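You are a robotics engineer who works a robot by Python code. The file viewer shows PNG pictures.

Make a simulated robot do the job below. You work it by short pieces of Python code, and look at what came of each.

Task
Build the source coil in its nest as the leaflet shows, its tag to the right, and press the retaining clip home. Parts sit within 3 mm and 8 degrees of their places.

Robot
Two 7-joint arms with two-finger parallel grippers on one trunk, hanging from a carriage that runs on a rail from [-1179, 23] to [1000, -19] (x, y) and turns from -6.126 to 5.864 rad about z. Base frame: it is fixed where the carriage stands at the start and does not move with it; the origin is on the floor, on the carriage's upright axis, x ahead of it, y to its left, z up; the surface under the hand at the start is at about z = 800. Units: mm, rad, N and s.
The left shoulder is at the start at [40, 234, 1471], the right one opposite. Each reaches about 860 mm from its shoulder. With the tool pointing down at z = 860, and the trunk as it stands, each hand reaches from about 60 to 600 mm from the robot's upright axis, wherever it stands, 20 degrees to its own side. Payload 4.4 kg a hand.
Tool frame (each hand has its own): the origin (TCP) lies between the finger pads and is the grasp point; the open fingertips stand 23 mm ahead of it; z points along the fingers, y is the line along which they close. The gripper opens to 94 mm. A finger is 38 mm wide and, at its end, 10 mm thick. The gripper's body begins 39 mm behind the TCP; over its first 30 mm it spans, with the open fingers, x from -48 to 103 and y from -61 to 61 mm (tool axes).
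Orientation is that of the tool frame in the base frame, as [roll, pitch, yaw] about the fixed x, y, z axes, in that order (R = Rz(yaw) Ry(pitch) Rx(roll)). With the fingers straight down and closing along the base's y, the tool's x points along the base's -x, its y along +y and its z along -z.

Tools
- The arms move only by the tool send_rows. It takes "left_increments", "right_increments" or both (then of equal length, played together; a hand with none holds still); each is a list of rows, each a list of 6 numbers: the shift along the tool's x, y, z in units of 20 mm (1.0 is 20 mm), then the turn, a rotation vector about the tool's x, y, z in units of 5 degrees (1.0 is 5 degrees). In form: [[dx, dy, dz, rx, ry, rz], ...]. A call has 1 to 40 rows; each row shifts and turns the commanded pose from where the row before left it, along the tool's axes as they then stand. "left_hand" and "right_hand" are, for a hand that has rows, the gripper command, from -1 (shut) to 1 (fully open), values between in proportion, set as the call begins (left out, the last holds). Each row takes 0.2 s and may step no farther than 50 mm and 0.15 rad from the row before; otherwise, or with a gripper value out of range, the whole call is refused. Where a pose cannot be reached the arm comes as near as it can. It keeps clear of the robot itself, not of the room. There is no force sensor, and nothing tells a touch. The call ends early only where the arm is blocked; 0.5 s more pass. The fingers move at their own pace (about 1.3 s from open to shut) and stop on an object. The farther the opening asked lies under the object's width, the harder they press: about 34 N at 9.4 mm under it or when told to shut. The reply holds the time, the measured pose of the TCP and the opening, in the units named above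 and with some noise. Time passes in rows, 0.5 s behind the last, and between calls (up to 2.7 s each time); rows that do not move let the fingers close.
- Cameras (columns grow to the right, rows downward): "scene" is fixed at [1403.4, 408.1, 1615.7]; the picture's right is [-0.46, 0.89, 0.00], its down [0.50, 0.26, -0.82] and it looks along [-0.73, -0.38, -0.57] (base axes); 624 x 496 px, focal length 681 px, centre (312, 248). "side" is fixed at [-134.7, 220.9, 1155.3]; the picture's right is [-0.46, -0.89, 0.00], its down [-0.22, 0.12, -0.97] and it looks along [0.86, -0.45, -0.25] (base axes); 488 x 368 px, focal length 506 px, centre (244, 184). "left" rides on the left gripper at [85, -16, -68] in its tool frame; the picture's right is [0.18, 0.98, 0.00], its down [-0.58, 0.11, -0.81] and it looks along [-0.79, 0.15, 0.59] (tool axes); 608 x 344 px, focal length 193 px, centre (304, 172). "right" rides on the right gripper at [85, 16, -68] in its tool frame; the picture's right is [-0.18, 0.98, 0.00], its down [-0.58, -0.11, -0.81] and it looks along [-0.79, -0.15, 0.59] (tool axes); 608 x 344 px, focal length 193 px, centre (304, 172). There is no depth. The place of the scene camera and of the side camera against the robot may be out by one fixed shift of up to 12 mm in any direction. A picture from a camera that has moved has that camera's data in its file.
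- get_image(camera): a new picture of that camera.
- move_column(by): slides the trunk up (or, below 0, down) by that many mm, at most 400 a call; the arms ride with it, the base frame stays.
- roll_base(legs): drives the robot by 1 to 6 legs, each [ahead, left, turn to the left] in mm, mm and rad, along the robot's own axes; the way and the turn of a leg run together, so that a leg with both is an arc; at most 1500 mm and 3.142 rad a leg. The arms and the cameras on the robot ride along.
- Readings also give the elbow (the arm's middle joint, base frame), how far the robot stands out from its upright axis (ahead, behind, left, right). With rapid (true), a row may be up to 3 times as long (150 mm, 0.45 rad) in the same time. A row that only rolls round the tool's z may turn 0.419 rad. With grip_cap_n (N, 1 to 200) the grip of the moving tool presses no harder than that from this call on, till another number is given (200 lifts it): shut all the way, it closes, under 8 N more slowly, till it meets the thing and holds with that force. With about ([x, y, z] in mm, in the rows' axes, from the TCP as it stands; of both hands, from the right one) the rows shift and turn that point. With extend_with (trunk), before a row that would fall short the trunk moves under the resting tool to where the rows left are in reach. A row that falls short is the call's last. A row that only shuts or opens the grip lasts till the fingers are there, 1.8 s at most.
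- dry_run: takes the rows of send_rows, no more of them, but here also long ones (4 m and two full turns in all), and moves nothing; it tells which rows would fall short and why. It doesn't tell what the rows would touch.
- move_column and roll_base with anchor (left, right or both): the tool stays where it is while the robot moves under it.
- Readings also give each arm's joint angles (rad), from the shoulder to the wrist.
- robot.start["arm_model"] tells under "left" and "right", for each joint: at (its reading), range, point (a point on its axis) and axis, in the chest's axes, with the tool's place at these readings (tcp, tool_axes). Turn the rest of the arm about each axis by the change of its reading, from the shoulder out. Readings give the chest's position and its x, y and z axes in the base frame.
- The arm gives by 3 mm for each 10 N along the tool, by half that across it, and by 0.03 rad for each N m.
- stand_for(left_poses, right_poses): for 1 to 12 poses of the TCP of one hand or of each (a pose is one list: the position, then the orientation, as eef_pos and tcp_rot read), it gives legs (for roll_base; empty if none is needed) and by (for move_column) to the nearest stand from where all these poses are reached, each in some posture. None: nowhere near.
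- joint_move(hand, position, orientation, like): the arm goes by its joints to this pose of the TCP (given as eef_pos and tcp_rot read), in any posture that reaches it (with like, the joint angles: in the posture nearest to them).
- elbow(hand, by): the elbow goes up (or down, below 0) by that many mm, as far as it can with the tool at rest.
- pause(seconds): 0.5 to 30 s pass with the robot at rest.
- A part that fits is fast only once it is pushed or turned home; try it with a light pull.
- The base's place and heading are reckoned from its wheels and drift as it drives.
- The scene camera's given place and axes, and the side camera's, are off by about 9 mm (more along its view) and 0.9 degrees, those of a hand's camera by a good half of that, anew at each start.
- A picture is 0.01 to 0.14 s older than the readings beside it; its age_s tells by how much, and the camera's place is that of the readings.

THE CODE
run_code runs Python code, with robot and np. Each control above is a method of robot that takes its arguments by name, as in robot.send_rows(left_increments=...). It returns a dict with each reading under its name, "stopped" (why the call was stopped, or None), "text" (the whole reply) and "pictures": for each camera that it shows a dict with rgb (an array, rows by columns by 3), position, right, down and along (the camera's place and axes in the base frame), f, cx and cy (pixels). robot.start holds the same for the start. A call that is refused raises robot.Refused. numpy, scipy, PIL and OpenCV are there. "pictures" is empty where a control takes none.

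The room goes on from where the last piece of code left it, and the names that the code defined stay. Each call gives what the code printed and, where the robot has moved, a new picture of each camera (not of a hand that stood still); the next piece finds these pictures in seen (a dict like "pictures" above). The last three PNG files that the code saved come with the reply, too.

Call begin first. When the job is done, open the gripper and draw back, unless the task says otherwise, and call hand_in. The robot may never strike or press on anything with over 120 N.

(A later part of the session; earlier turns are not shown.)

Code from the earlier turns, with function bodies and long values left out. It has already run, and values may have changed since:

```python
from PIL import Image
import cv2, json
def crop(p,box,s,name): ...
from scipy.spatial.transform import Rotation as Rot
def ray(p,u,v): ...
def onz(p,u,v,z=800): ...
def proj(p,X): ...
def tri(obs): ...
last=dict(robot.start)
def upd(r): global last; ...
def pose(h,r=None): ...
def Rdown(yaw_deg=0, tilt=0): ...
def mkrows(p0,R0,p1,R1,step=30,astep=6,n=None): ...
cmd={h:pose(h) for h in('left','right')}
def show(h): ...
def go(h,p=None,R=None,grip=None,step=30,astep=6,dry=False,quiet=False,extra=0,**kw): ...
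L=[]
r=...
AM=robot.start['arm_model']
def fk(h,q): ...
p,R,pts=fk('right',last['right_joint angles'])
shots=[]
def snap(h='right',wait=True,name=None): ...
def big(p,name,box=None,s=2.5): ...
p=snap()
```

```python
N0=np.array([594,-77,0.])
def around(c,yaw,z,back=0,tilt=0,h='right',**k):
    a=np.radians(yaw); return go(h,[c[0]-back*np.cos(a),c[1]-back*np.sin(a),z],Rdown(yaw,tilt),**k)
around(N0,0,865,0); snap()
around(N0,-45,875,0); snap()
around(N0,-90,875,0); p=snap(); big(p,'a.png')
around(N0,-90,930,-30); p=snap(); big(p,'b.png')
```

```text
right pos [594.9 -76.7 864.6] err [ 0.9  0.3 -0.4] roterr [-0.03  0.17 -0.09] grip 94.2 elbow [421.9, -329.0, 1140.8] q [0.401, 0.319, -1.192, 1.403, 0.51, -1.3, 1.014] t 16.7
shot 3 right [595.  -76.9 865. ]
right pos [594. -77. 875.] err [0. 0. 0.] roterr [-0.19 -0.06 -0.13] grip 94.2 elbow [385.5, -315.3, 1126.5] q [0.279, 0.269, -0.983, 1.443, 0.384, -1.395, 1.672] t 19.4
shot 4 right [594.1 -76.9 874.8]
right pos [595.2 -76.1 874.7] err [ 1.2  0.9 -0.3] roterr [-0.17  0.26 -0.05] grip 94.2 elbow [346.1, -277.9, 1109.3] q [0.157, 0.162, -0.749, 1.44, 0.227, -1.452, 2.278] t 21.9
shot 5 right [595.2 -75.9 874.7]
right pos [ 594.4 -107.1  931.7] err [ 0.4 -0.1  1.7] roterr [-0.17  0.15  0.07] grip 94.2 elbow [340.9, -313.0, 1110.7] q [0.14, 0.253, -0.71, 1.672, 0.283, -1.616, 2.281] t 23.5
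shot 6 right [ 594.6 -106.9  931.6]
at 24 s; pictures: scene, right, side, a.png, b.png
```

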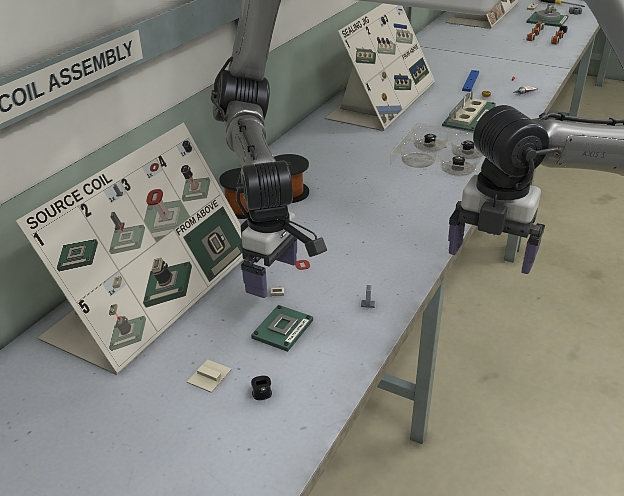

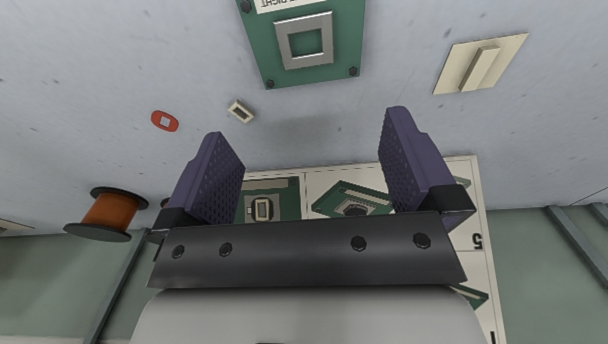

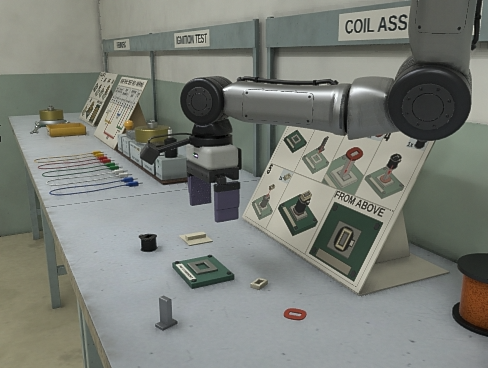

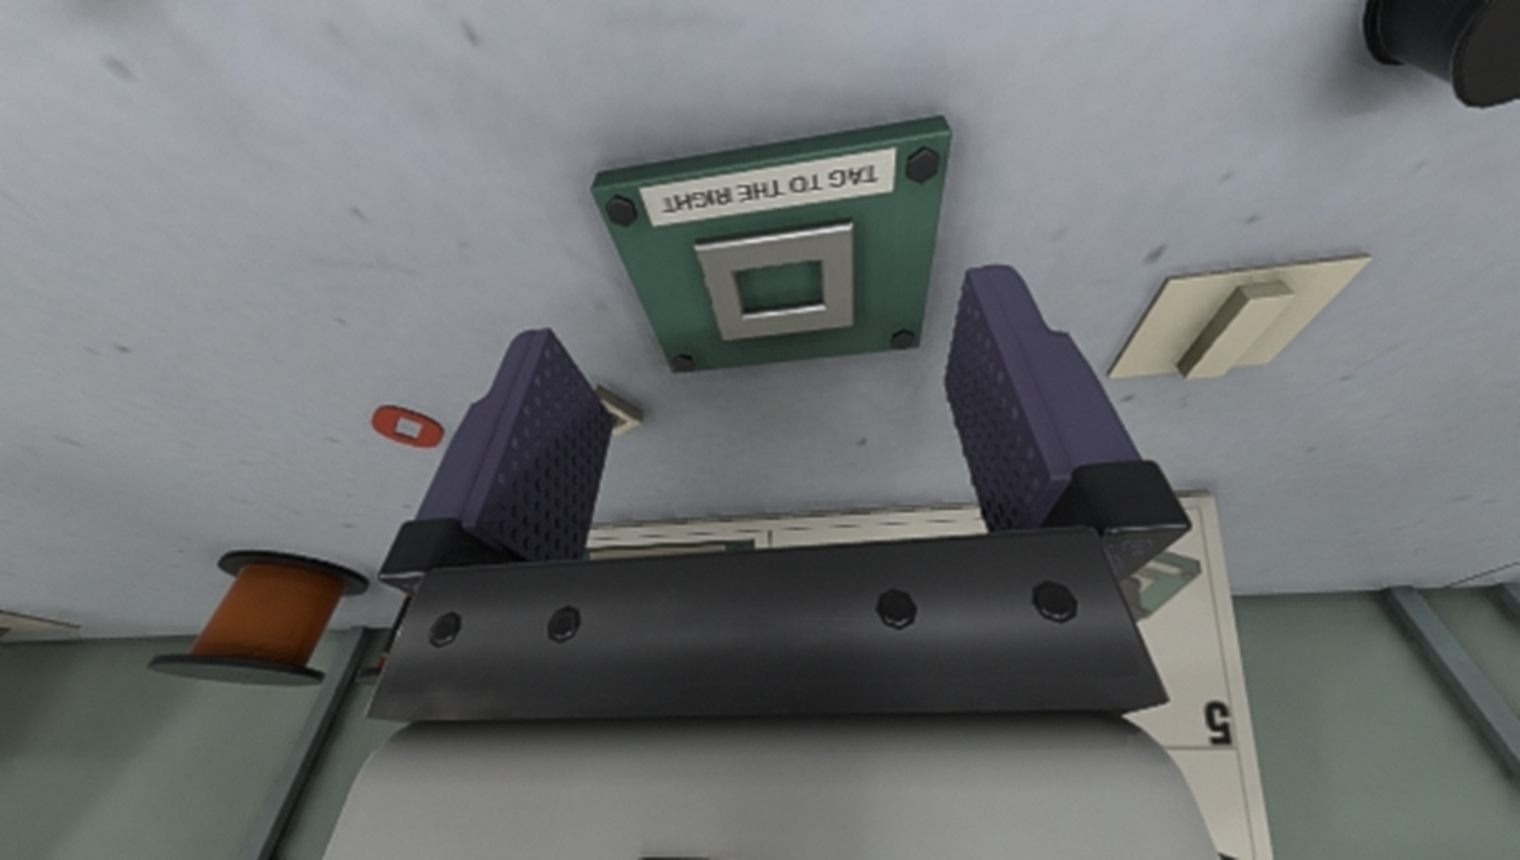

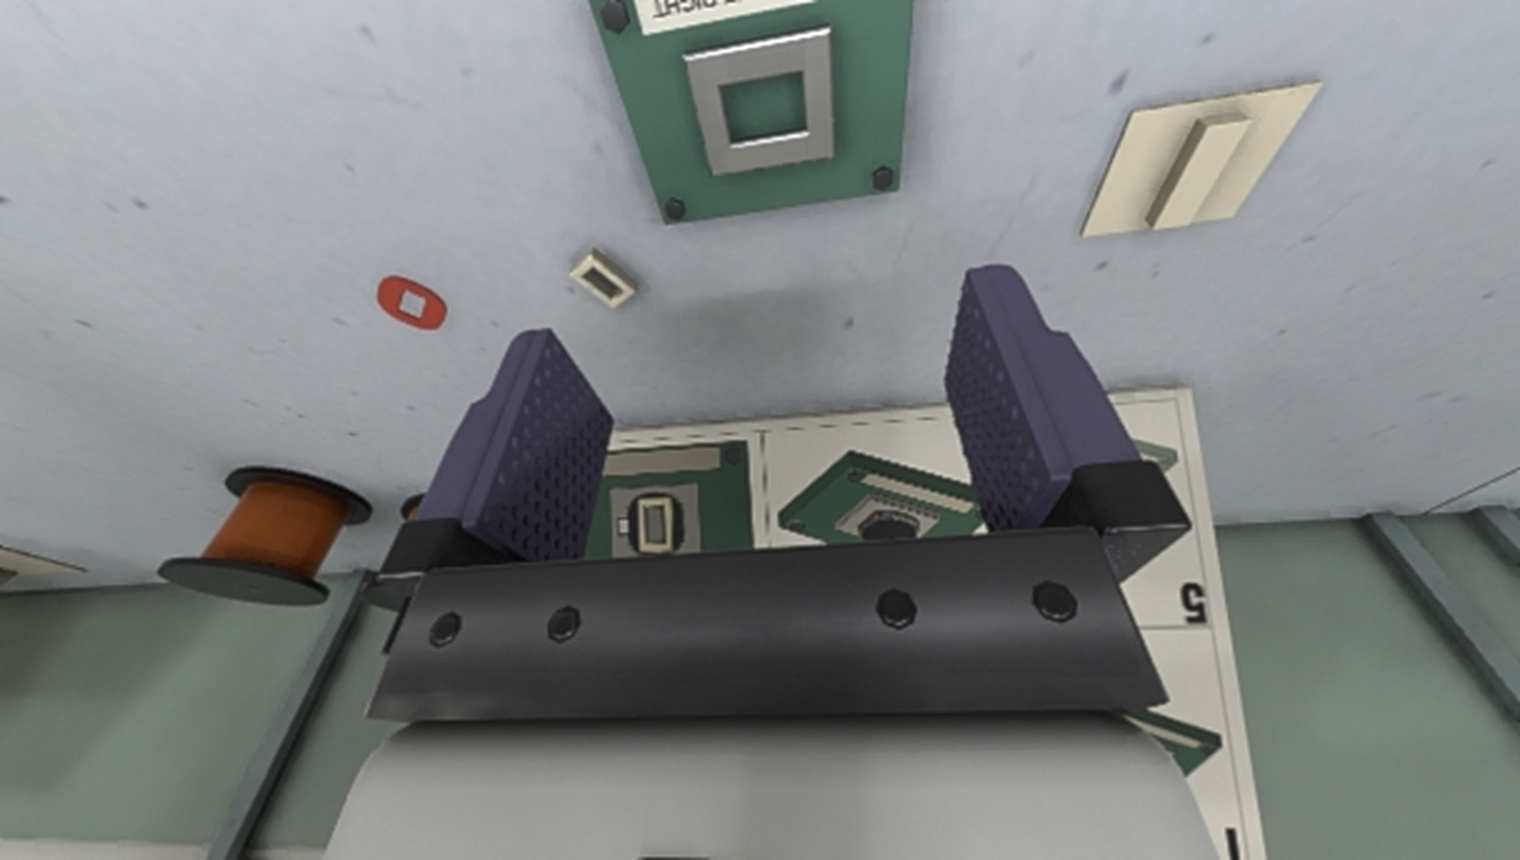

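```python
def seg_d(a,b,c,d,n=30):
    A=np.linspace(a,b,n);B=np.linspace(c,d,n);return np.min(np.linalg.norm(A[:,None]-B[None],axis=2))
def clr(h='right'):
    _,_,pts=fk(h,last[h+'_joint angles']);pts=np.array(pts)+last['chest position']
    top=(np.array([401,-399,1055.]),np.array([817,-416,1055.])); sd=(np.array([401,-399,1055.]),np.array([403,-254,800.]))
    return round(min(seg_d(pts[3],pts[5],*top),seg_d(pts[3],pts[5],*sd),seg_d(pts[1],pts[3],*top)))
_show=show
def show(h):
    _show(h)
    if h=='right': print('   axis-to-leaflet',clr())
go('right',[620,-130,1020],Rdown(-90,-5))
go('right',[620,-180,1030],Rdown(-90,-25))
p=snap()
Image.fromarray(p['rgb'][::-1,::-1]).resize((1824,1032),Image.LANCZOS).save('a.png')
```

```text
right pos [ 622.9 -130.5 1018.8] err [ 2.9 -0.5 -1.2] roterr [0.07 0.03 0.01] grip 94.2 elbow [377.6, -323.6, 1123.5] q [0.239, 0.281, -0.67, 1.841, 0.314, -1.899, 2.288] t 25.4
   axis-to-leaflet 104
right pos [ 620.8 -180.5 1026.4] err [ 0.8 -0.5 -3.6] roterr [-0.32 -0.03  0.26] grip 94.2 elbow [448.7, -391.1, 1182.0] q [0.518, 0.487, -1.105, 1.822, 0.449, -2.009, 2.59] t 26.6
   axis-to-leaflet 128
shot 7 right [ 620.8 -180.5 1026.8]
at 27 s; pictures: scene, right, side, a.png
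```

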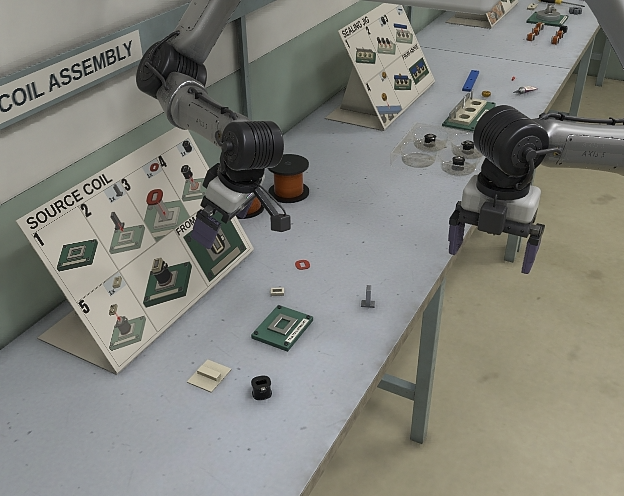

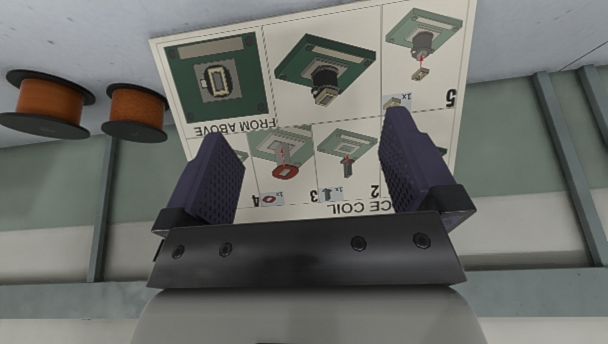

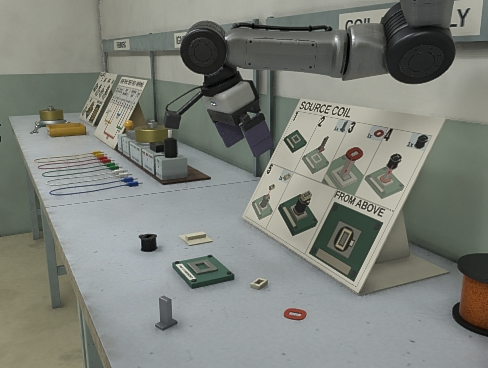

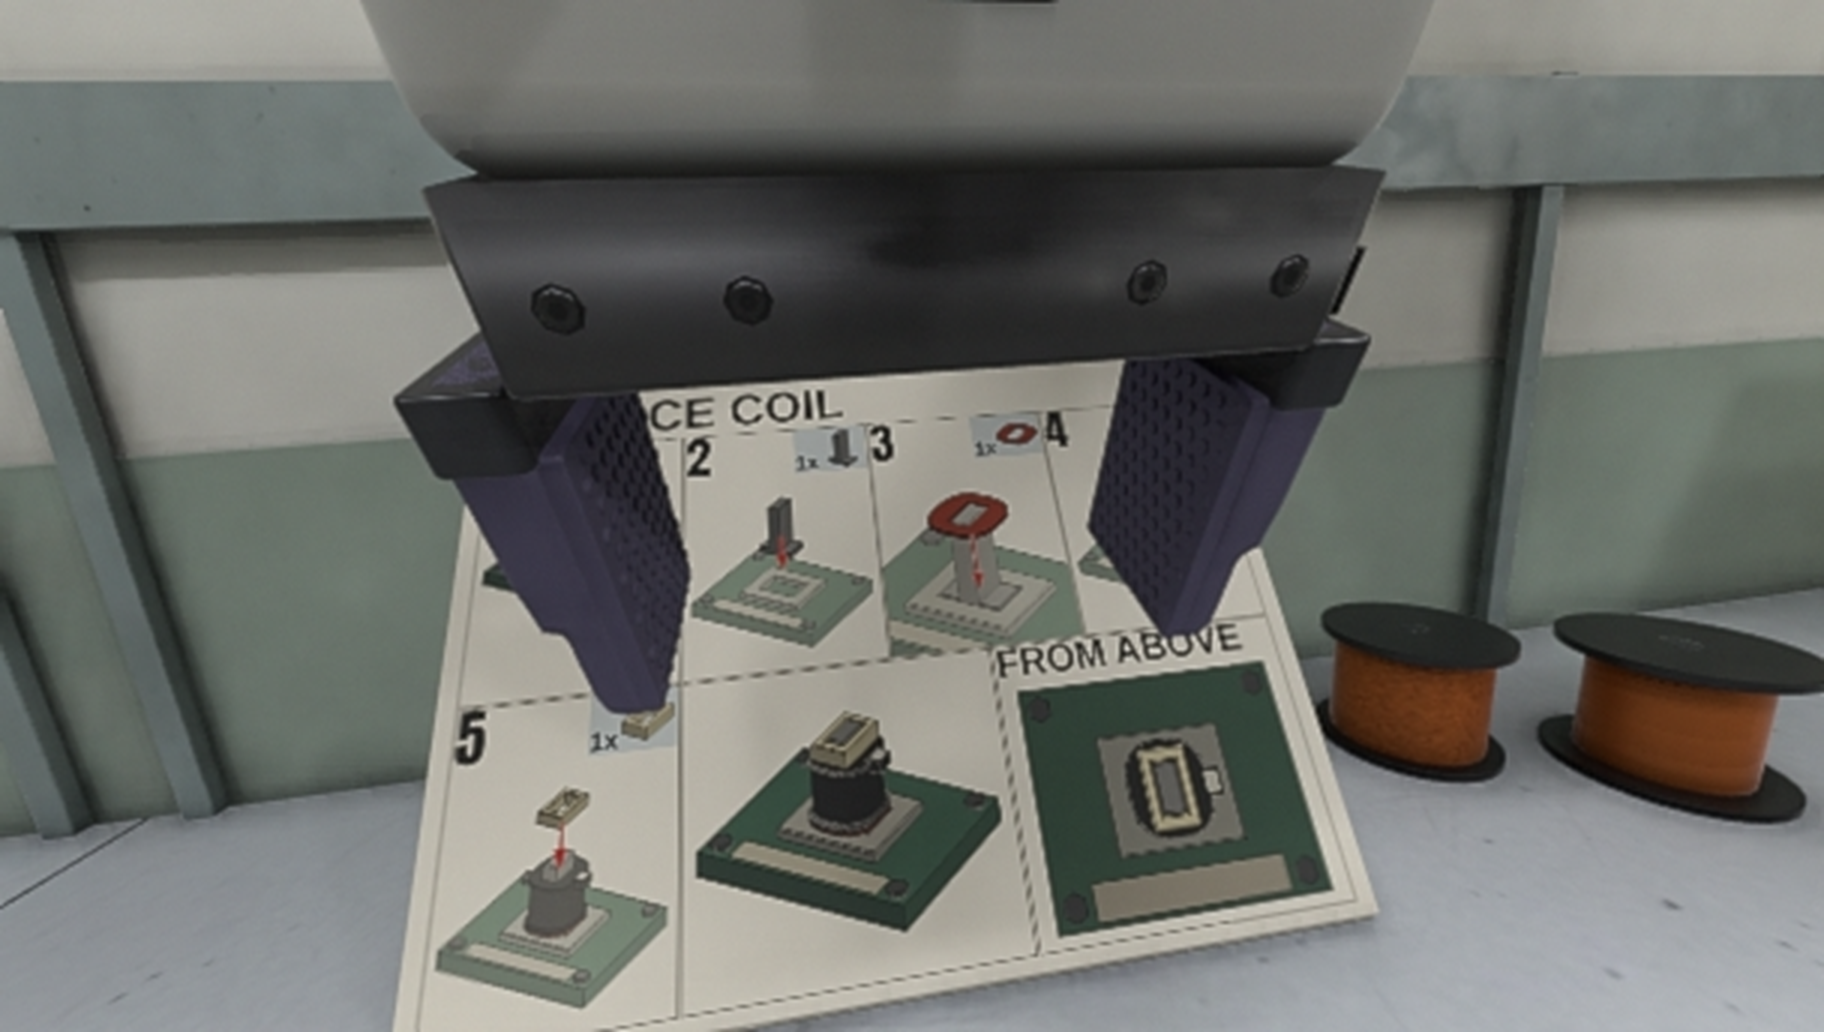

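```python
go('right',[610,-100,990],Rdown(-60,0))
around(N0,0,900,-10,15); snap()
around(N0,45,875,0); snap()
around(N0,90,875,0); p=snap(); big(p,'a.png')
around(N0,135,875,0); snap()
around(N0,180,875,0); p=snap(); big(p,'b.png')
```

```text
right pos [612.1 -97.9 990. ] err [2.1 2.1 0. ] roterr [ 0.12  0.03 -0.02] grip 94.2 elbow [443.2, -378.4, 1169.9] q [0.499, 0.457, -1.138, 1.78, 0.642, -1.587, 2.14] t 29.1
   axis-to-leaflet 118
right pos [604.2 -75.3 901.3] err [0.2 1.7 1.3] roterr [ 0.09  0.41 -0.06] grip 94.2 elbow [482.6, -333.7, 1177.8] q [0.62, 0.333, -1.367, 1.36, 0.948, -1.398, 1.012] t 31.8
   axis-to-leaflet 142
shot 8 right [604.1 -75.4 901.3]
right pos [594.3 -77.4 874.8] err [ 0.3 -0.4 -0.2] roterr [-0.11  0.06  0.01] grip 94.2 elbow [486.6, -344.3, 1186.5] q [0.661, 0.374, -1.597, 1.442, 0.721, -1.166, 0.48] t 35.2
   axis-to-leaflet 143
shot 9 right [594.4 -77.6 874.9]
right pos [593.6 -75.4 874.3] err [-0.4  1.6 -0.7] roterr [ 0.06 -0.09 -0.18] grip 94.2 elbow [518.3, -338.7, 1211.6] q [0.787, 0.356, -1.794, 1.438, 0.808, -1.068, -0.194] t 37.8
   axis-to-leaflet 166
shot 10 right [593.2 -77.1 874.2]
right pos [593.3 -76.2 875.2] err [-0.7  0.8  0.2] roterr [-0.02  0.11  0.02] grip 94.2 elbow [549.1, -328.1, 1238.4] q [0.911, 0.319, -1.995, 1.443, 0.895, -0.965, -0.871] t 40.4
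   axis-to-leaflet 191
shot 11 right [593.6 -76.  875.4]
right pos [593.  -78.3 874.3] err [-1.  -1.3 -0.7] roterr [-0.03 -0.23 -0.11] grip 94.2 elbow [570.2, -309.5, 1265.4] q [1.028, 0.258, -2.192, 1.447, 0.97, -0.846, -1.541] t 43.0
   axis-to-leaflet 218
shot 12 right [593.1 -78.1 874.5]
at 44 s; pictures: scene, right, side, a.png, b.png
```

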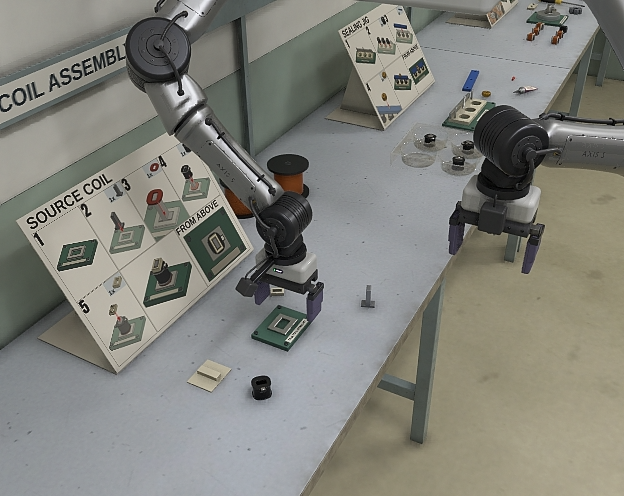

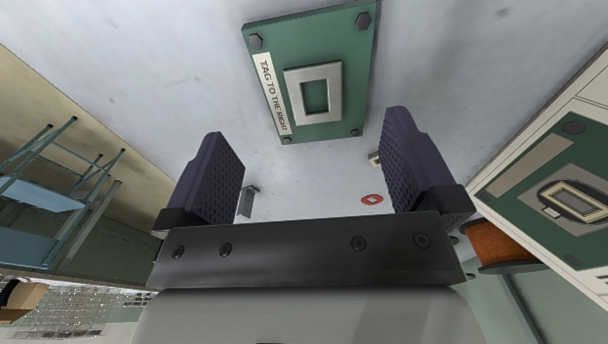

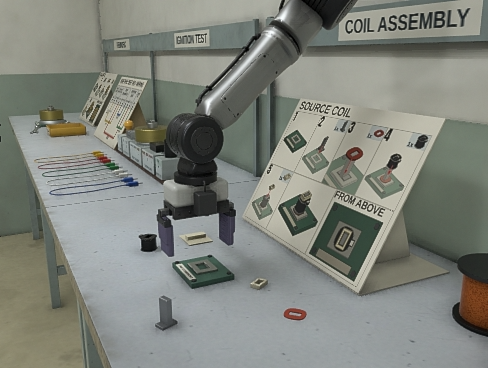

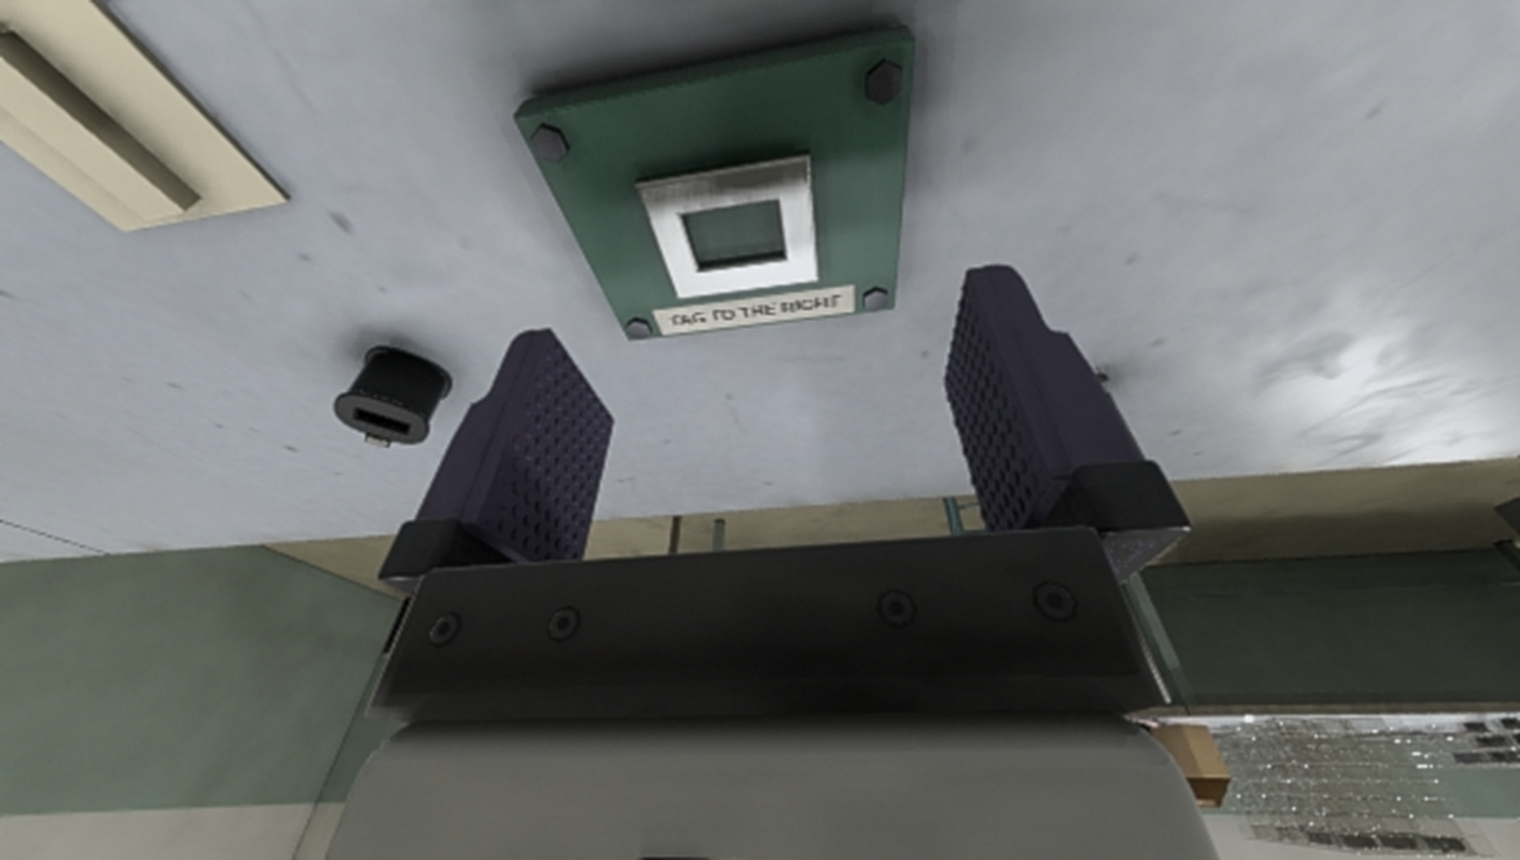

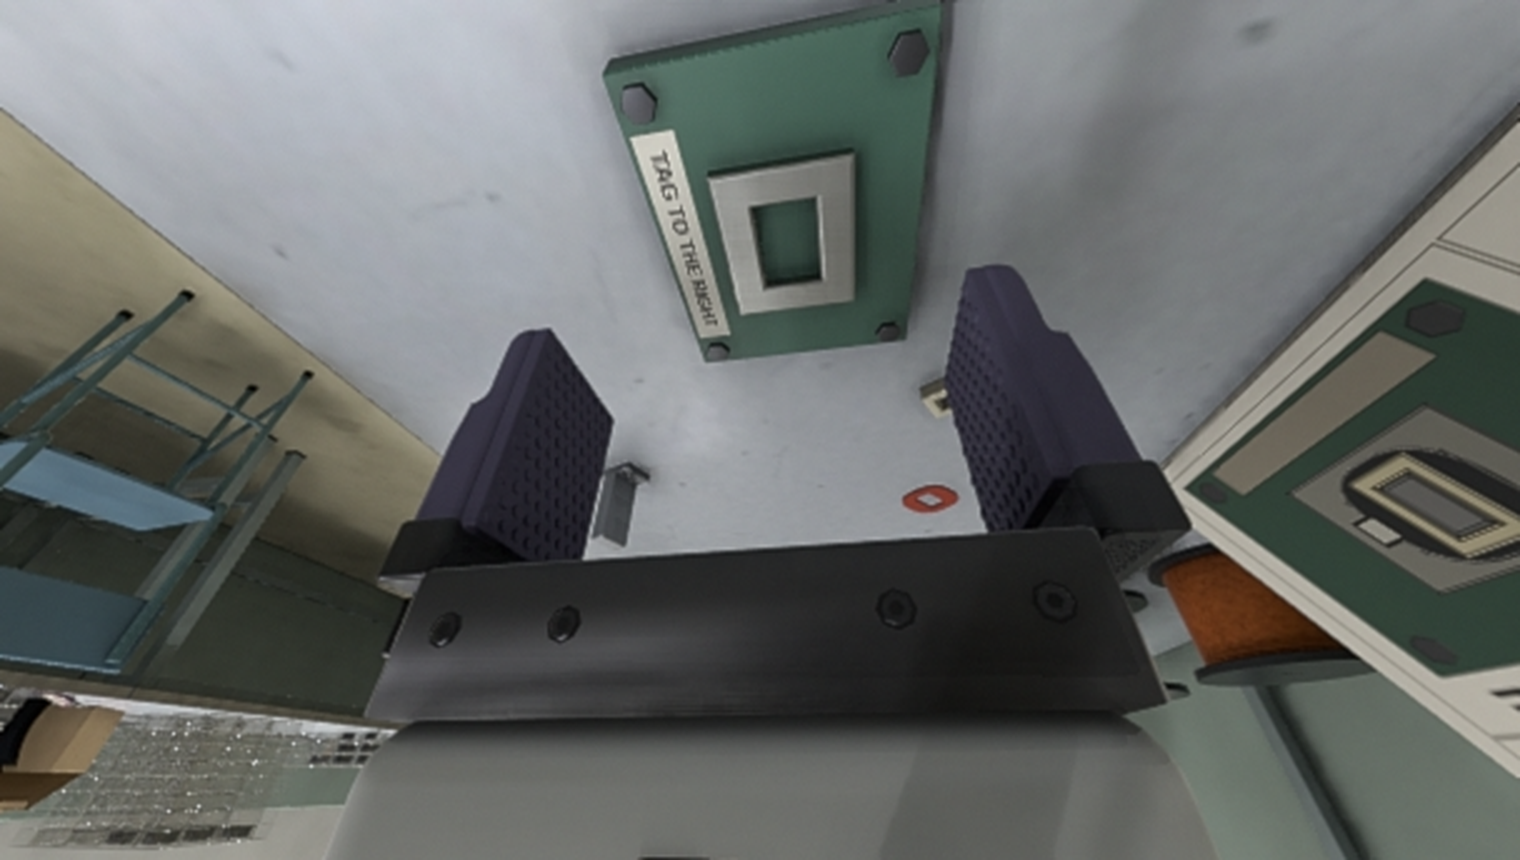

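```python
from scipy.optimize import least_squares
from scipy.ndimage import map_coordinates, gaussian_filter
def camT(p): return np.array(p['position']),np.stack([p['right'],p['down'],p['along']],1)
# nominal mount
ms=[];Rs=[]
for s in shots:
    c,Rc=camT(s); ms.append(s['R'].T@(c-s['tcp'])); Rs.append(s['R'].T@Rc)
print(np.array(ms)); 
M0={'right':(np.mean(ms,0),Rot.from_matrix(np.array(Rs)).mean().as_matrix())}
print(M0)
def mount(h,he):
    t,R=M0[h]; return t+he[:3],R@Rot.from_rotvec(np.radians(he[3:6])).as_matrix()
def cam(s,he,d=None):
    t,Rm=mount(s['cam'],he); p,R=s['tcp'],s['R']
    if d is not None:
        p=p+d[:3]; R=Rot.from_rotvec(np.radians(d[3:6])).as_matrix()@R
    Rc=R@Rm
    return dict(position=p+R@t,right=Rc[:,0],down=Rc[:,1],along=Rc[:,2],f=s['f']*(1+(he[6] if len(he)>6 else 0)/100),cx=s['cx'],cy=s['cy'],rgb=s['rgb'])
def Rz(a): return Rot.from_euler('z',a,degrees=True).as_matrix()
def rect(c,yaw,a,b,z,off=(0,0)):
    L=np.array([[-a,-b,0],[-a,b,0],[a,b,0],[a,-b,0]])/2+[off[0],off[1],0]
    return L@Rz(yaw).T+[c[0],c[1],z]
def nest(g):
    x,y,yaw,zp,zf,pa,pb,fa,fb,la,lb,ly,py=g[:13]
    return dict(frame=rect((x,y),yaw,fa,fb,zf),label=rect((x,y),yaw,la,lb,zp+0.2,(0,ly)),plate=rect((x,y),yaw,pa,pb,zp,(0,py)))
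O={2:dict(frame=[(671,183),(790,167),(801,288),(708,299)],label=[(806,118),(845,113),(846,301),(819,303)],plate=[(586,103),(849,55),(851,323),(680,342)]),
5:dict(frame=[(724,339),(695,243),(853,224),(853,325)],label=[(652,225),(639,188),(896,149),(892,191)],plate=[(673,372),(591,187),(951,131),(919,347)]),
10:dict(frame=[(809,156),(818,280),(679,297),(636,184)],label=[(855,285),(855,312),(662,334),(652,311)],plate=[(915,40),(894,308),(629,339),(514,117)]),
12:dict(frame=[(854,301),(744,313),(708,177),(855,153)],label=[(730,334),(703,337),(630,137),(674,130)],plate=[(905,339),(706,361),(603,75),(941,7)])}
def res(v):
    he,g=v[:6],v[6:];n=nest(g);r=[]
    for i,o in O.items():
        c=cam(shots[i],he)
        for k in o: r+=list((proj(c,n[k])-np.array(o[k])/2.5).ravel())
    return np.r_[r,he[:3]/5*.3,he[3:]/.5*.3]
f=least_squares(res,np.r_[np.zeros(6),594,-77,0,810,814,100,90,48,40,70,12,35,0])
print(f.x,np.sqrt(np.mean(f.fun**2)))
he0=f.x[:6];g0=f.x[6:]
print(f.fun[:-6].reshape(4,-1))
```

```text
[[ 84.39  14.93 -67.52]
 [ 86.19  15.42 -69.92]
 [ 85.89  14.92 -68.82]
 [ 84.39  13.92 -69.52]
 [ 85.07  15.43 -68.14]
 [ 83.07  15.08 -69.52]
 [ 85.17  16.59 -68.73]
 [ 85.16  16.06 -68.82]
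 [ 86.1   14.84 -69.08]
 [ 85.41  16.95 -69.14]
 [ 83.61  15.66 -68.71]
 [ 85.09  15.25 -68.36]
 [ 85.94  15.9  -68.55]]
{'right': (array([ 85.04,  15.46, -68.83]), array([[-0.18, -0.58, -0.79],
       [ 0.98, -0.11, -0.15],
       [-0.  , -0.81,  0.59]]))}
[  9.74   3.25  28.27  -0.41  -0.48  -0.14 598.99 -87.99  -1.98 773.35 777.28 102.57  81.56  49.45  40.84  73.84  11.95  33.2    0.24] 0.6934294673979144
[[-0.23  0.78 -0.4  -0.32  0.39 -0.1  -0.82  0.29  0.01 -0.2  -0.22 -0.82  0.51 -0.46  0.24  0.06 -1.21  0.26  0.41 -0.4   0.27  0.43 -0.27  0.63]
 [-0.44  0.19  0.18  1.55 -0.56  0.72 -0.49  0.22  0.64  0.41  0.52  0.49 -0.52  0.48 -0.05  0.44  0.23  0.51  0.5   1.17 -0.6   1.37 -0.76  0.77]
 [ 0.9   0.06  0.91  0.05  0.4   0.46  0.87  0.17  0.19 -0.01  0.21 -0.3   1.22 -0.06  1.14 -0.31  0.61  0.75  0.27  0.82  1.23  0.79  1.36  0.23]
 [ 0.01 -1.49 -1.47 -0.7  -0.5  -0.88 -0.64 -0.82 -0.21 -1.07 -1.29 -0.87 -0.2  -1.26 -0.86 -1.48 -0.12 -0.27 -0.63 -0.24 -0.82 -0.88  0.04 -0.54]]
at 44 s; pictures: none, as the robot has not moved
```

```python
cm={0:[620,-60,1050],1:[600,-70,970],2:[590,-77,900],3:[594,-77,865],4:[594,-77,875],5:[594,-77,875],6:[594,-107,930],7:[620,-180,1030],8:[604,-77,900],9:[594,-77,875],10:[594,-77,875],11:[594,-77,875],12:[594,-77,875]}
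for s in shots:
    c,Rc=camT(s); Rt=Rc@M0['right'][1].T; pt=c-Rt@M0['right'][0]
    s['tcp2'],s['R2']=pt,Rt; s['cmd']=np.array(cm[s['i']],float)
    print(s['i'],'read-cmd',s['tcp']-s['cmd'],'cam-cmd',pt-s['cmd'],'rot',np.degrees(Rot.from_matrix(Rt@s['R'].T).as_rotvec()))
def gray(rgb): return np.asarray(rgb,float)
def edge_pts(c,A,B,n=12,w=2.5,m=0.12,minc=6,mask=None):
    # subpixel edge points near projected segment A-B ; returns t, image points
    im=gray(c['rgb']); out=[]
    a,b=proj(c,A),proj(c,B); d=(b-a)/np.linalg.norm(b-a); nn=np.array([-d[1],d[0]])
    ss=np.arange(-w-1,w+1.01,0.25)
    for t in np.linspace(m,1-m,n):
        q=proj(c,A+(B-A)*t)
        if not(4<q[0]<im.shape[1]-4 and 4<q[1]<im.shape[0]-4): continue
        if mask is not None and mask[int(q[1]),int(q[0])]: continue
        pr=0
        for k in(-1,0,1):
            pts=q+k*d*0.8+ss[:,None]*nn-0.5
            pr=pr+np.stack([map_coordinates(im[...,ch],[pts[:,1],pts[:,0]],order=1) for ch in range(3)],1)/3
        g=np.linalg.norm(pr[4:]-pr[:-4],axis=1); sg=ss[2:-2]
        j=np.argmax(g)
        if j<2 or j>len(g)-3 or g[j]<minc: continue
        lo,hi=max(0,j-3),min(len(g),j+4); ww=np.clip(g[lo:hi]-0.5*g[j],0,None)
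        out.append(q+nn*(ww@sg[lo:hi])/ww.sum())
    return np.array(out).reshape(-1,2)
def line_res(c,A,B,pts):
    a,b=proj(c,A),proj(c,B); d=(b-a)/np.linalg.norm(b-a); return (pts-a)@np.array([-d[1],d[0]])
def overlay(c,polys,box,s=6,closed=True,pts=None,col=(255,0,0)):
    im=np.array(Image.fromarray(c['rgb']).crop(box).resize((int((box[2]-box[0])*s),int((box[3]-box[1])*s)),Image.BICUBIC))
    for P_ in polys:
        q=((proj(c,P_)-box[:2])*s-0.5)*16
        cv2.polylines(im,[q.astype(np.int32)],closed,col,1,cv2.LINE_AA,4)
    if pts is not None:
        for q in pts: cv2.circle(im,tuple(((np.array(q)-box[:2])*s).astype(int)),2,(255,255,0),-1)
    return im
def tile(ims,name,cols=3):
    h=max(i.shape[0] for i in ims);w=max(i.shape[1] for i in ims);rows=(len(ims)+cols-1)//cols
    T=np.zeros((rows*h,cols*w,3),np.uint8)
    for k,i in enumerate(ims): T[k//cols*h:k//cols*h+i.shape[0],k%cols*w:k%cols*w+i.shape[1]]=i
    Image.fromarray(T).save(name)
def boxat(c,X,r=40,ry=None):
    q=proj(c,X).astype(int); ry=ry or r; return (q[0]-r,q[1]-ry,q[0]+r,q[1]+ry)
for mode in('read','cam','cmd'):
    def cam_(s,he):
        s=dict(s)
        if mode=='cam': s['tcp'],s['R']=s['tcp2'],s['R2']
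        if mode=='cmd': s['tcp'],s['R']=s['cmd'],s['R2']
        return cam(s,he)
    def res(v):
        he,g=v[:6],v[6:];n=nest(g);r=[]
        for i,o in O.items():
            c=cam_(shots[i],he)
            for k in o: r+=list((proj(c,n[k])-np.array(o[k])/2.5).ravel())
        return np.r_[r,he[:3]/3*1,he[3:]/.5*1]
    f=least_squares(res,np.r_[np.zeros(6),594,-77,0,810,814,100,90,48,40,70,12,35,0])
    print(mode,f.x,np.sqrt(np.mean(f.fun**2)))
```

```text
0 read-cmd [-1.9  0.2  1.6] cam-cmd [-1.28 -0.2   0.22] rot [0.03 0.04 0.06]
1 read-cmd [ 1.7 -0.2 -1.2] cam-cmd [ 0.56 -0.11 -0.1 ] rot [ 0.03 -0.01  0.06]
2 read-cmd [ 1.2 -1.9  1.4] cam-cmd [ 0.43 -2.33  1.48] rot [ 0.03 -0.07  0.05]
3 read-cmd [1.  0.1 0. ] cam-cmd [ 1.62 -1.54  0.69] rot [-0.07  0.02 -0.02]
4 read-cmd [ 0.1  0.1 -0.2] cam-cmd [ 0.14  0.12 -0.86] rot [-0.04  0.01  0.07]
5 read-cmd [ 1.2  1.1 -0.3] cam-cmd [ 0.85 -0.77  0.29] rot [ 0.06 -0.12 -0.08]
6 read-cmd [0.6 0.1 1.6] cam-cmd [1.7  0.27 1.46] rot [ 0.01 -0.09 -0.09]
7 read-cmd [ 0.8 -0.5 -3.2] cam-cmd [ 1.56 -0.44 -3.16] rot [-0.05 -0.    0.08]
8 read-cmd [0.1 1.6 1.3] cam-cmd [-0.67  0.87  1.96] rot [-0.06 -0.13 -0.02]
9 read-cmd [ 0.4 -0.6 -0.1] cam-cmd [-0.87  0.1   0.19] rot [-0.03 -0.   -0.05]
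10 read-cmd [-0.8 -0.1 -0.8] cam-cmd [-0.92  1.29 -0.95] rot [-0.01  0.03 -0.07]
11 read-cmd [-0.4  1.   0.4] cam-cmd [-0.11  1.06 -0.2 ] rot [-0.   -0.14  0.05]
12 read-cmd [-0.9 -1.1 -0.5] cam-cmd [ 0.03 -1.4  -0.78] rot [ 0.09 -0.02 -0.02]
read [  5.42   1.19   1.24   0.01  -0.08  -0.13 598.87 -87.52  -1.74 805.09 808.94  98.59  78.54  47.47  39.28  70.94  11.5   31.95   0.23] 0.76050961265776
cam [  1.14   0.36  -0.68  -0.44  -0.09  -0.1  598.81 -87.24  -1.8  816.65 820.25  93.22  72.96  44.89  36.58  67.07  10.72  29.75   0.27] 0.5944792907969135
cmd [ -6.26   2.37  -0.26  -0.8   -0.99  -0.87 598.24 -85.74  -1.8  827.68 830.8   85.38  67.58  41.18  33.91  61.41   9.86  27.5    0.15] 0.9154379214260776
at 44 s; pictures: none, as the robot has not moved
```

```python
def fuse(s):
    c,Rc=camT(s); h=s['cam']; Rt=Rc@M0[h][1].T; pt=c-Rt@M0[h][0]
    if 'tcp1' not in s: s['tcp1'],s['R1']=s['tcp'],s['R']
    s['tcp']=(s['tcp1']+pt)/2; s['R']=Rot.from_matrix(np.array([s['R1'],Rt])).mean().as_matrix()
for s in shots: fuse(s)
# mask of the open right gripper
MASK=np.zeros((344,608),np.uint8)
for poly in [[(378,530),(470,395),(515,322),(555,322),(620,415),(595,570),(378,590)],[(938,380),(960,258),(1020,258),(1078,330),(1195,470),(1195,540),(980,540)],[(360,720),(420,560),(1110,520),(1180,710),(1230,860),(320,860)]]:
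    cv2.fillPoly(MASK,[(np.array(poly)/2.5).astype(np.int32)],1)
MASK=cv2.dilate(MASK,np.ones((5,5),np.uint8))
def nest_edges(g,c):
    n=nest(g);E=[]
    x,y,yaw,zp,zf=g[:5]; ia,ib=g[13:15]
    n['inner']=rect((x,y),yaw,ia,ib,zf)
    for k,Pq in n.items():
        ctr=Pq.mean(0)
        for j in range(4):
            A,B=Pq[j],Pq[(j+1)%4]; mid=(A+B)/2; out=(mid-ctr); facing=out@(c['position']-mid)>0
            if k in('frame','plate') and facing: continue   # silhouette edges only
            if k=='inner' and not facing: continue
            E.append((k,j,A,B))
    return E
def getE(g,k,j):
    n=nest(g); n['inner']=rect(g[:2],g[2],g[13],g[14],g[4]); return n[k][j],n[k][(j+1)%4]
views=[1,2,3,4,5,6,8,9,10,11,12,0]
he=np.array([3,.8,0,-.2,-.1,-.1]); g=np.array([598.8,-87.3,-1.8,811,814.5,96,76,46,38,69,11,31,.2,27,19.]); dd=np.zeros((len(views),6))
for it,w in enumerate([4,3,2,1.5,1.5]):
    obs=[]
    for vi,i in enumerate(views):
        c=cam(shots[i],he,dd[vi])
        for k,j,A,B in nest_edges(g,c):
            if it==0 and k=='inner': continue
            pts=edge_pts(c,A,B,n=8,w=w,mask=MASK,minc=15)
            if len(pts): obs.append((vi,k,j,pts))
    def res(v):
        he,g,dd=v[:6],v[6:21],v[21:].reshape(-1,6)
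        cs=[cam(shots[i],he,dd[vi]) for vi,i in enumerate(views)]
        n=nest(g); n['inner']=rect(g[:2],g[2],g[13],g[14],g[4])
        r=[line_res(cs[vi],n[k][j],n[k][(j+1)%4],pts)/0.3 for vi,k,j,pts in obs]
        return np.concatenate(r+[he[:3]/3,he[3:]/.35,(dd[:,:3]/.5).ravel(),(dd[:,3:]/.05).ravel(),(g[13:15]-[27,19])/10])
    f=least_squares(res,np.r_[he,g,dd.ravel()],loss='soft_l1',max_nfev=25)
    he,g,dd=f.x[:6],f.x[6:21],f.x[21:].reshape(-1,6)
    ne=sum(len(o[3]) for o in obs)
    print(it,he,g,ne,np.median(np.abs(f.fun[:ne]))*.3)
print(dd)
cov=np.linalg.inv(f.jac.T@f.jac);print(np.sqrt(np.diag(cov))[:21])
ims=[]
for vi,i in enumerate(views):
    if i in(2,3,5,8,10,12):
        c=cam(shots[i],he,dd[vi]);n=nest(g);n['inner']=rect(g[:2],g[2],g[13],g[14],g[4])
        ims.append(overlay(c,list(n.values()),boxat(c,[g[0],g[1],g[3]],80,70),4))
tile(ims,'a.png')
```

```text
0 [ 3.95  0.71  1.22 -0.52  0.05 -0.15] [599.36 -87.09  -1.57 810.97 815.23  96.24  74.73  45.47  37.68  69.17  11.4   30.87  -0.64  27.    19.  ] 802 0.12695223427169913
1 [ 3.58  0.61  1.1  -0.48  0.06 -0.15] [599.3  -86.99  -1.57 811.64 815.85  95.8   74.33  45.27  37.41  68.8   11.33  30.74  -0.62  27.97  18.91] 960 0.11809605651364308
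2 [ 3.22  0.62  1.13 -0.47  0.04 -0.18] [599.29 -86.97  -1.55 812.18 816.34  95.38  73.98  45.09  37.23  68.49  11.27  30.63  -0.59  27.83  18.85] 969 0.11457479116163037
3 [ 3.39  0.59  1.08 -0.45  0.06 -0.18] [599.29 -86.98  -1.55 811.86 816.03  95.61  74.12  45.21  37.31  68.67  11.3   30.71  -0.62  27.89  18.91] 968 0.11092751061517593
4 [ 3.29  0.56  1.11 -0.45  0.06 -0.18] [599.29 -86.97  -1.55 812.   816.16  95.5   74.01  45.15  37.27  68.58  11.29  30.67  -0.61  27.85  18.88] 966 0.11035073623302398
[[-0.99 -0.06 -0.27  0.01  0.01  0.01]
 [ 0.69  0.36 -0.7   0.   -0.01  0.  ]
 [-0.52  0.51 -0.03 -0.01 -0.    0.01]
 [ 0.01 -0.62  0.15 -0.02 -0.01 -0.01]
 [ 0.18 -0.08 -0.27 -0.01 -0.   -0.06]
 [-0.14  0.02 -0.    0.01  0.   -0.02]
 [-0.07 -0.42  0.26  0.   -0.    0.  ]
 [-0.26  0.27  0.26 -0.02  0.02  0.04]
 [ 0.42  0.28  0.28 -0.03 -0.    0.07]
 [-0.49 -0.82 -0.22  0.01  0.01 -0.03]
 [ 0.57  0.5   0.13 -0.02  0.01 -0.02]
 [ 0.4  -0.25  0.13 -0.01 -0.01  0.02]]
[0.49 0.56 1.85 0.07 0.27 0.2  0.23 0.23 0.33 1.91 1.91 0.45 0.35 0.23 0.2  0.32 0.07 0.15 0.05 0.16 0.14]
at 44 s; pictures: a.png
```

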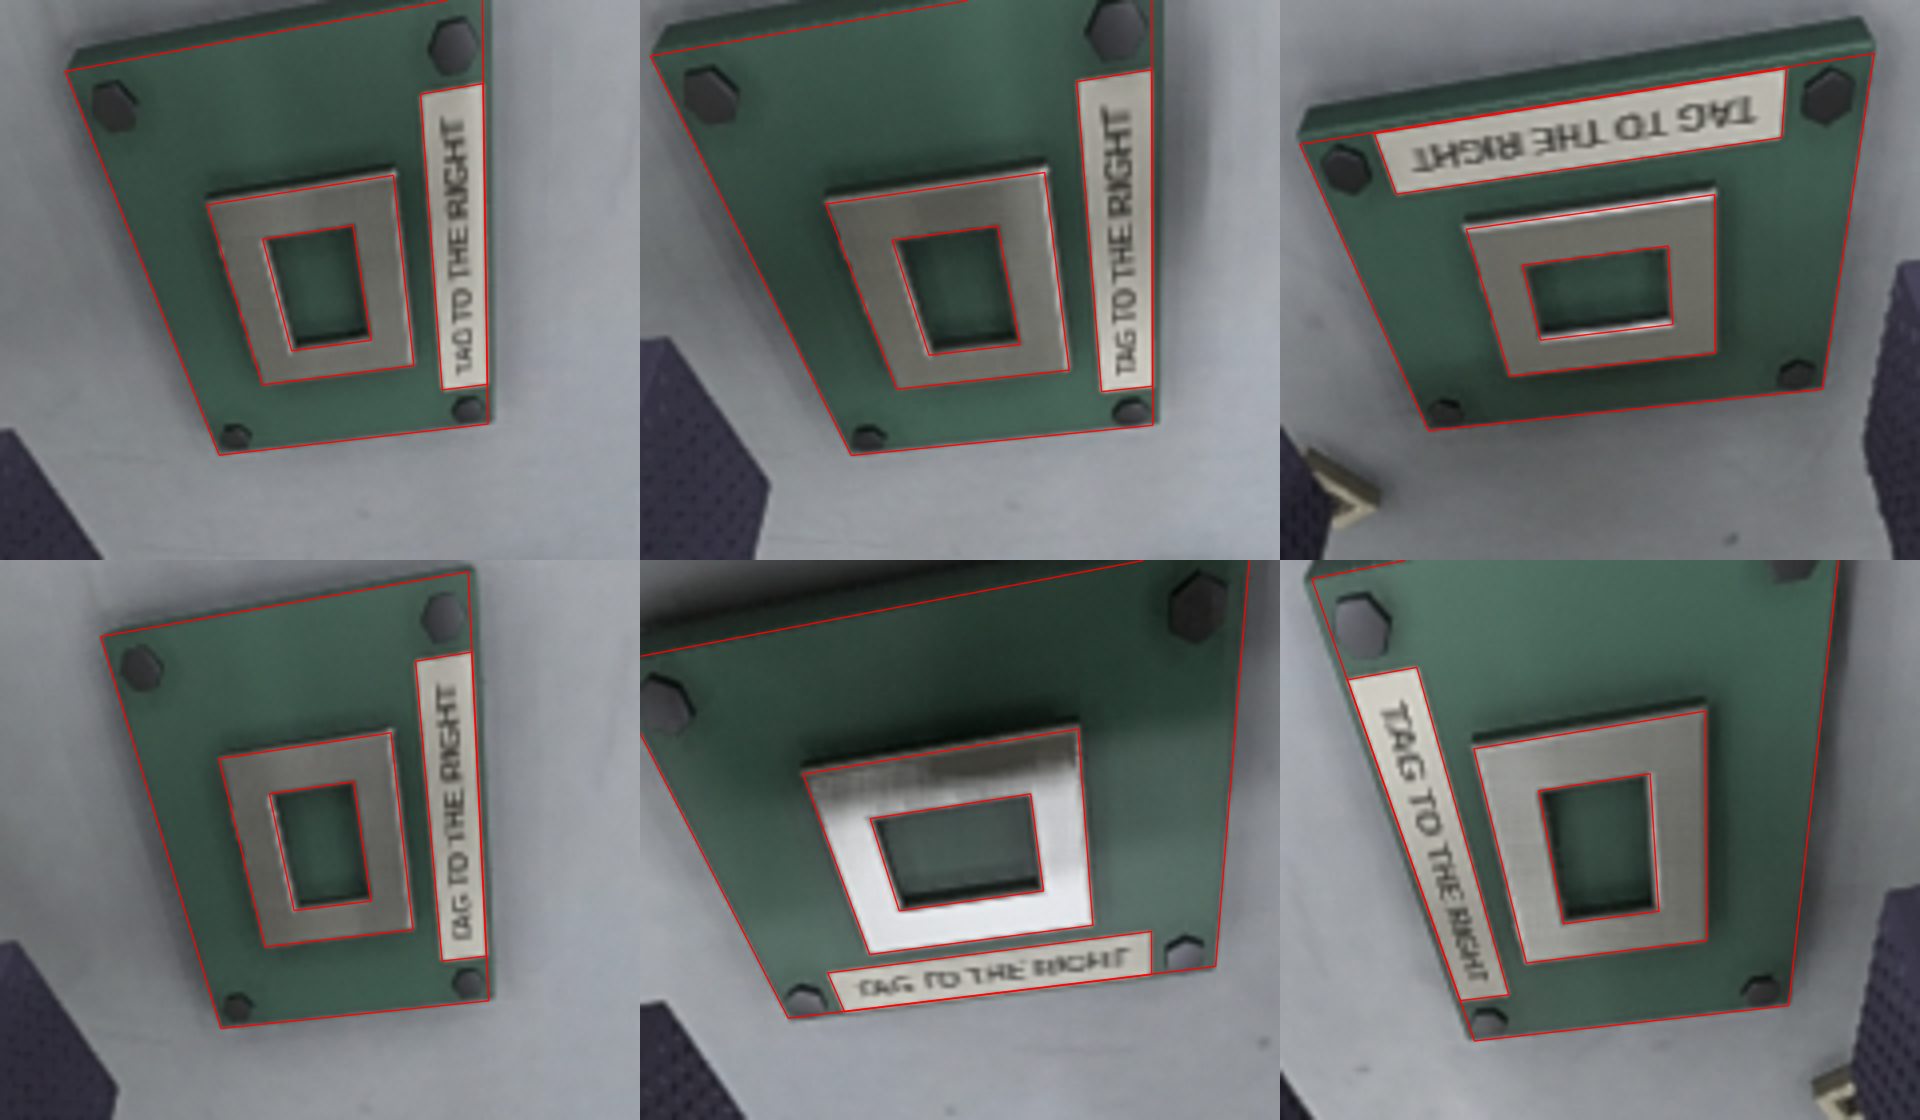

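```python
HE={'right':he.copy()};G=g.copy()
for vi,i in enumerate(views): shots[i]['d']=dd[vi].copy()
_snap=snap
def snap(h='right',wait=True):
    p=_snap(h,wait)
    if h in M0: fuse(p); p['cmd']=cmd[h][0].copy()
    return p
def C(s): 
    if isinstance(s,int): s=shots[s]
    return cam(s,HE[s['cam']],s.get('d'))
def gw(w): return float(np.clip(w/94*2-1,-1,1))
def grip(h,w,n=3,**k):
    r=upd(robot.send_rows(**{h+'_increments':[[0.]*6]*n,h+'_hand':gw(w)},**k)); print('grip',last[h+'_grip_width']); return r
go('right',[594,-77,910],Rdown(180))
go('right',[580,-20,910],Rdown(90))
go('right',[540,30,910],Rdown(0))
fs=[]
for w in(94,60,30,12,0):
    grip('right',w); fs.append(snap())
def toolcam(s):
    s=dict(s); s['tcp']=np.zeros(3); s['R']=np.eye(3); return cam(s,HE[s['cam']])
ims=[]
for s in fs:
    c=toolcam(s); w=s['grip']/2
    ims.append(overlay(c,[np.array([[19,k*w,-20],[19,k*w,23],[-19,k*w,23],[-19,k*w,-20]]) for k in(1,-1)],(190,90,430,230),4,closed=False))
tile(ims,'a.png',2)
```

```text
right pos [592.8 -76.3 911.3] err [-1.2  0.7  1.3] roterr [-0.03 -0.23 -0.23] grip 94.2 elbow [579.8, -323.3, 1287.8] q [1.089, 0.297, -2.176, 1.573, 0.969, -0.908, -1.499] t 44.4
   axis-to-leaflet 230
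right pos [580.1 -18.2 909.2] err [ 0.1  1.8 -0.8] roterr [ 0.06 -0.03 -0.18] grip 94.2 elbow [530.1, -309.8, 1214.3] q [0.817, 0.269, -1.794, 1.506, 0.81, -1.18, -0.086] t 47.8
   axis-to-leaflet 186
right pos [538.8  31.4 911.5] err [-1.2  1.4  1.5] roterr [ 0.09  0.29 -0.21] grip 94.2 elbow [448.8, -276.2, 1145.0] q [0.489, 0.176, -1.419, 1.506, 0.52, -1.435, 1.323] t 51.2
   axis-to-leaflet 154
grip 94.2
shot 13 right [538.5  31.4 911.4]
grip 60.0
shot 14 right [538.5  31.4 911.4]
grip 30.1
shot 15 right [538.5  31.4 911.4]
grip 11.9
shot 16 right [538.5  31.4 911.4]
grip 0.0
shot 17 right [538.5  31.5 911.4]
at 60 s; pictures: scene, right, side, a.png
```

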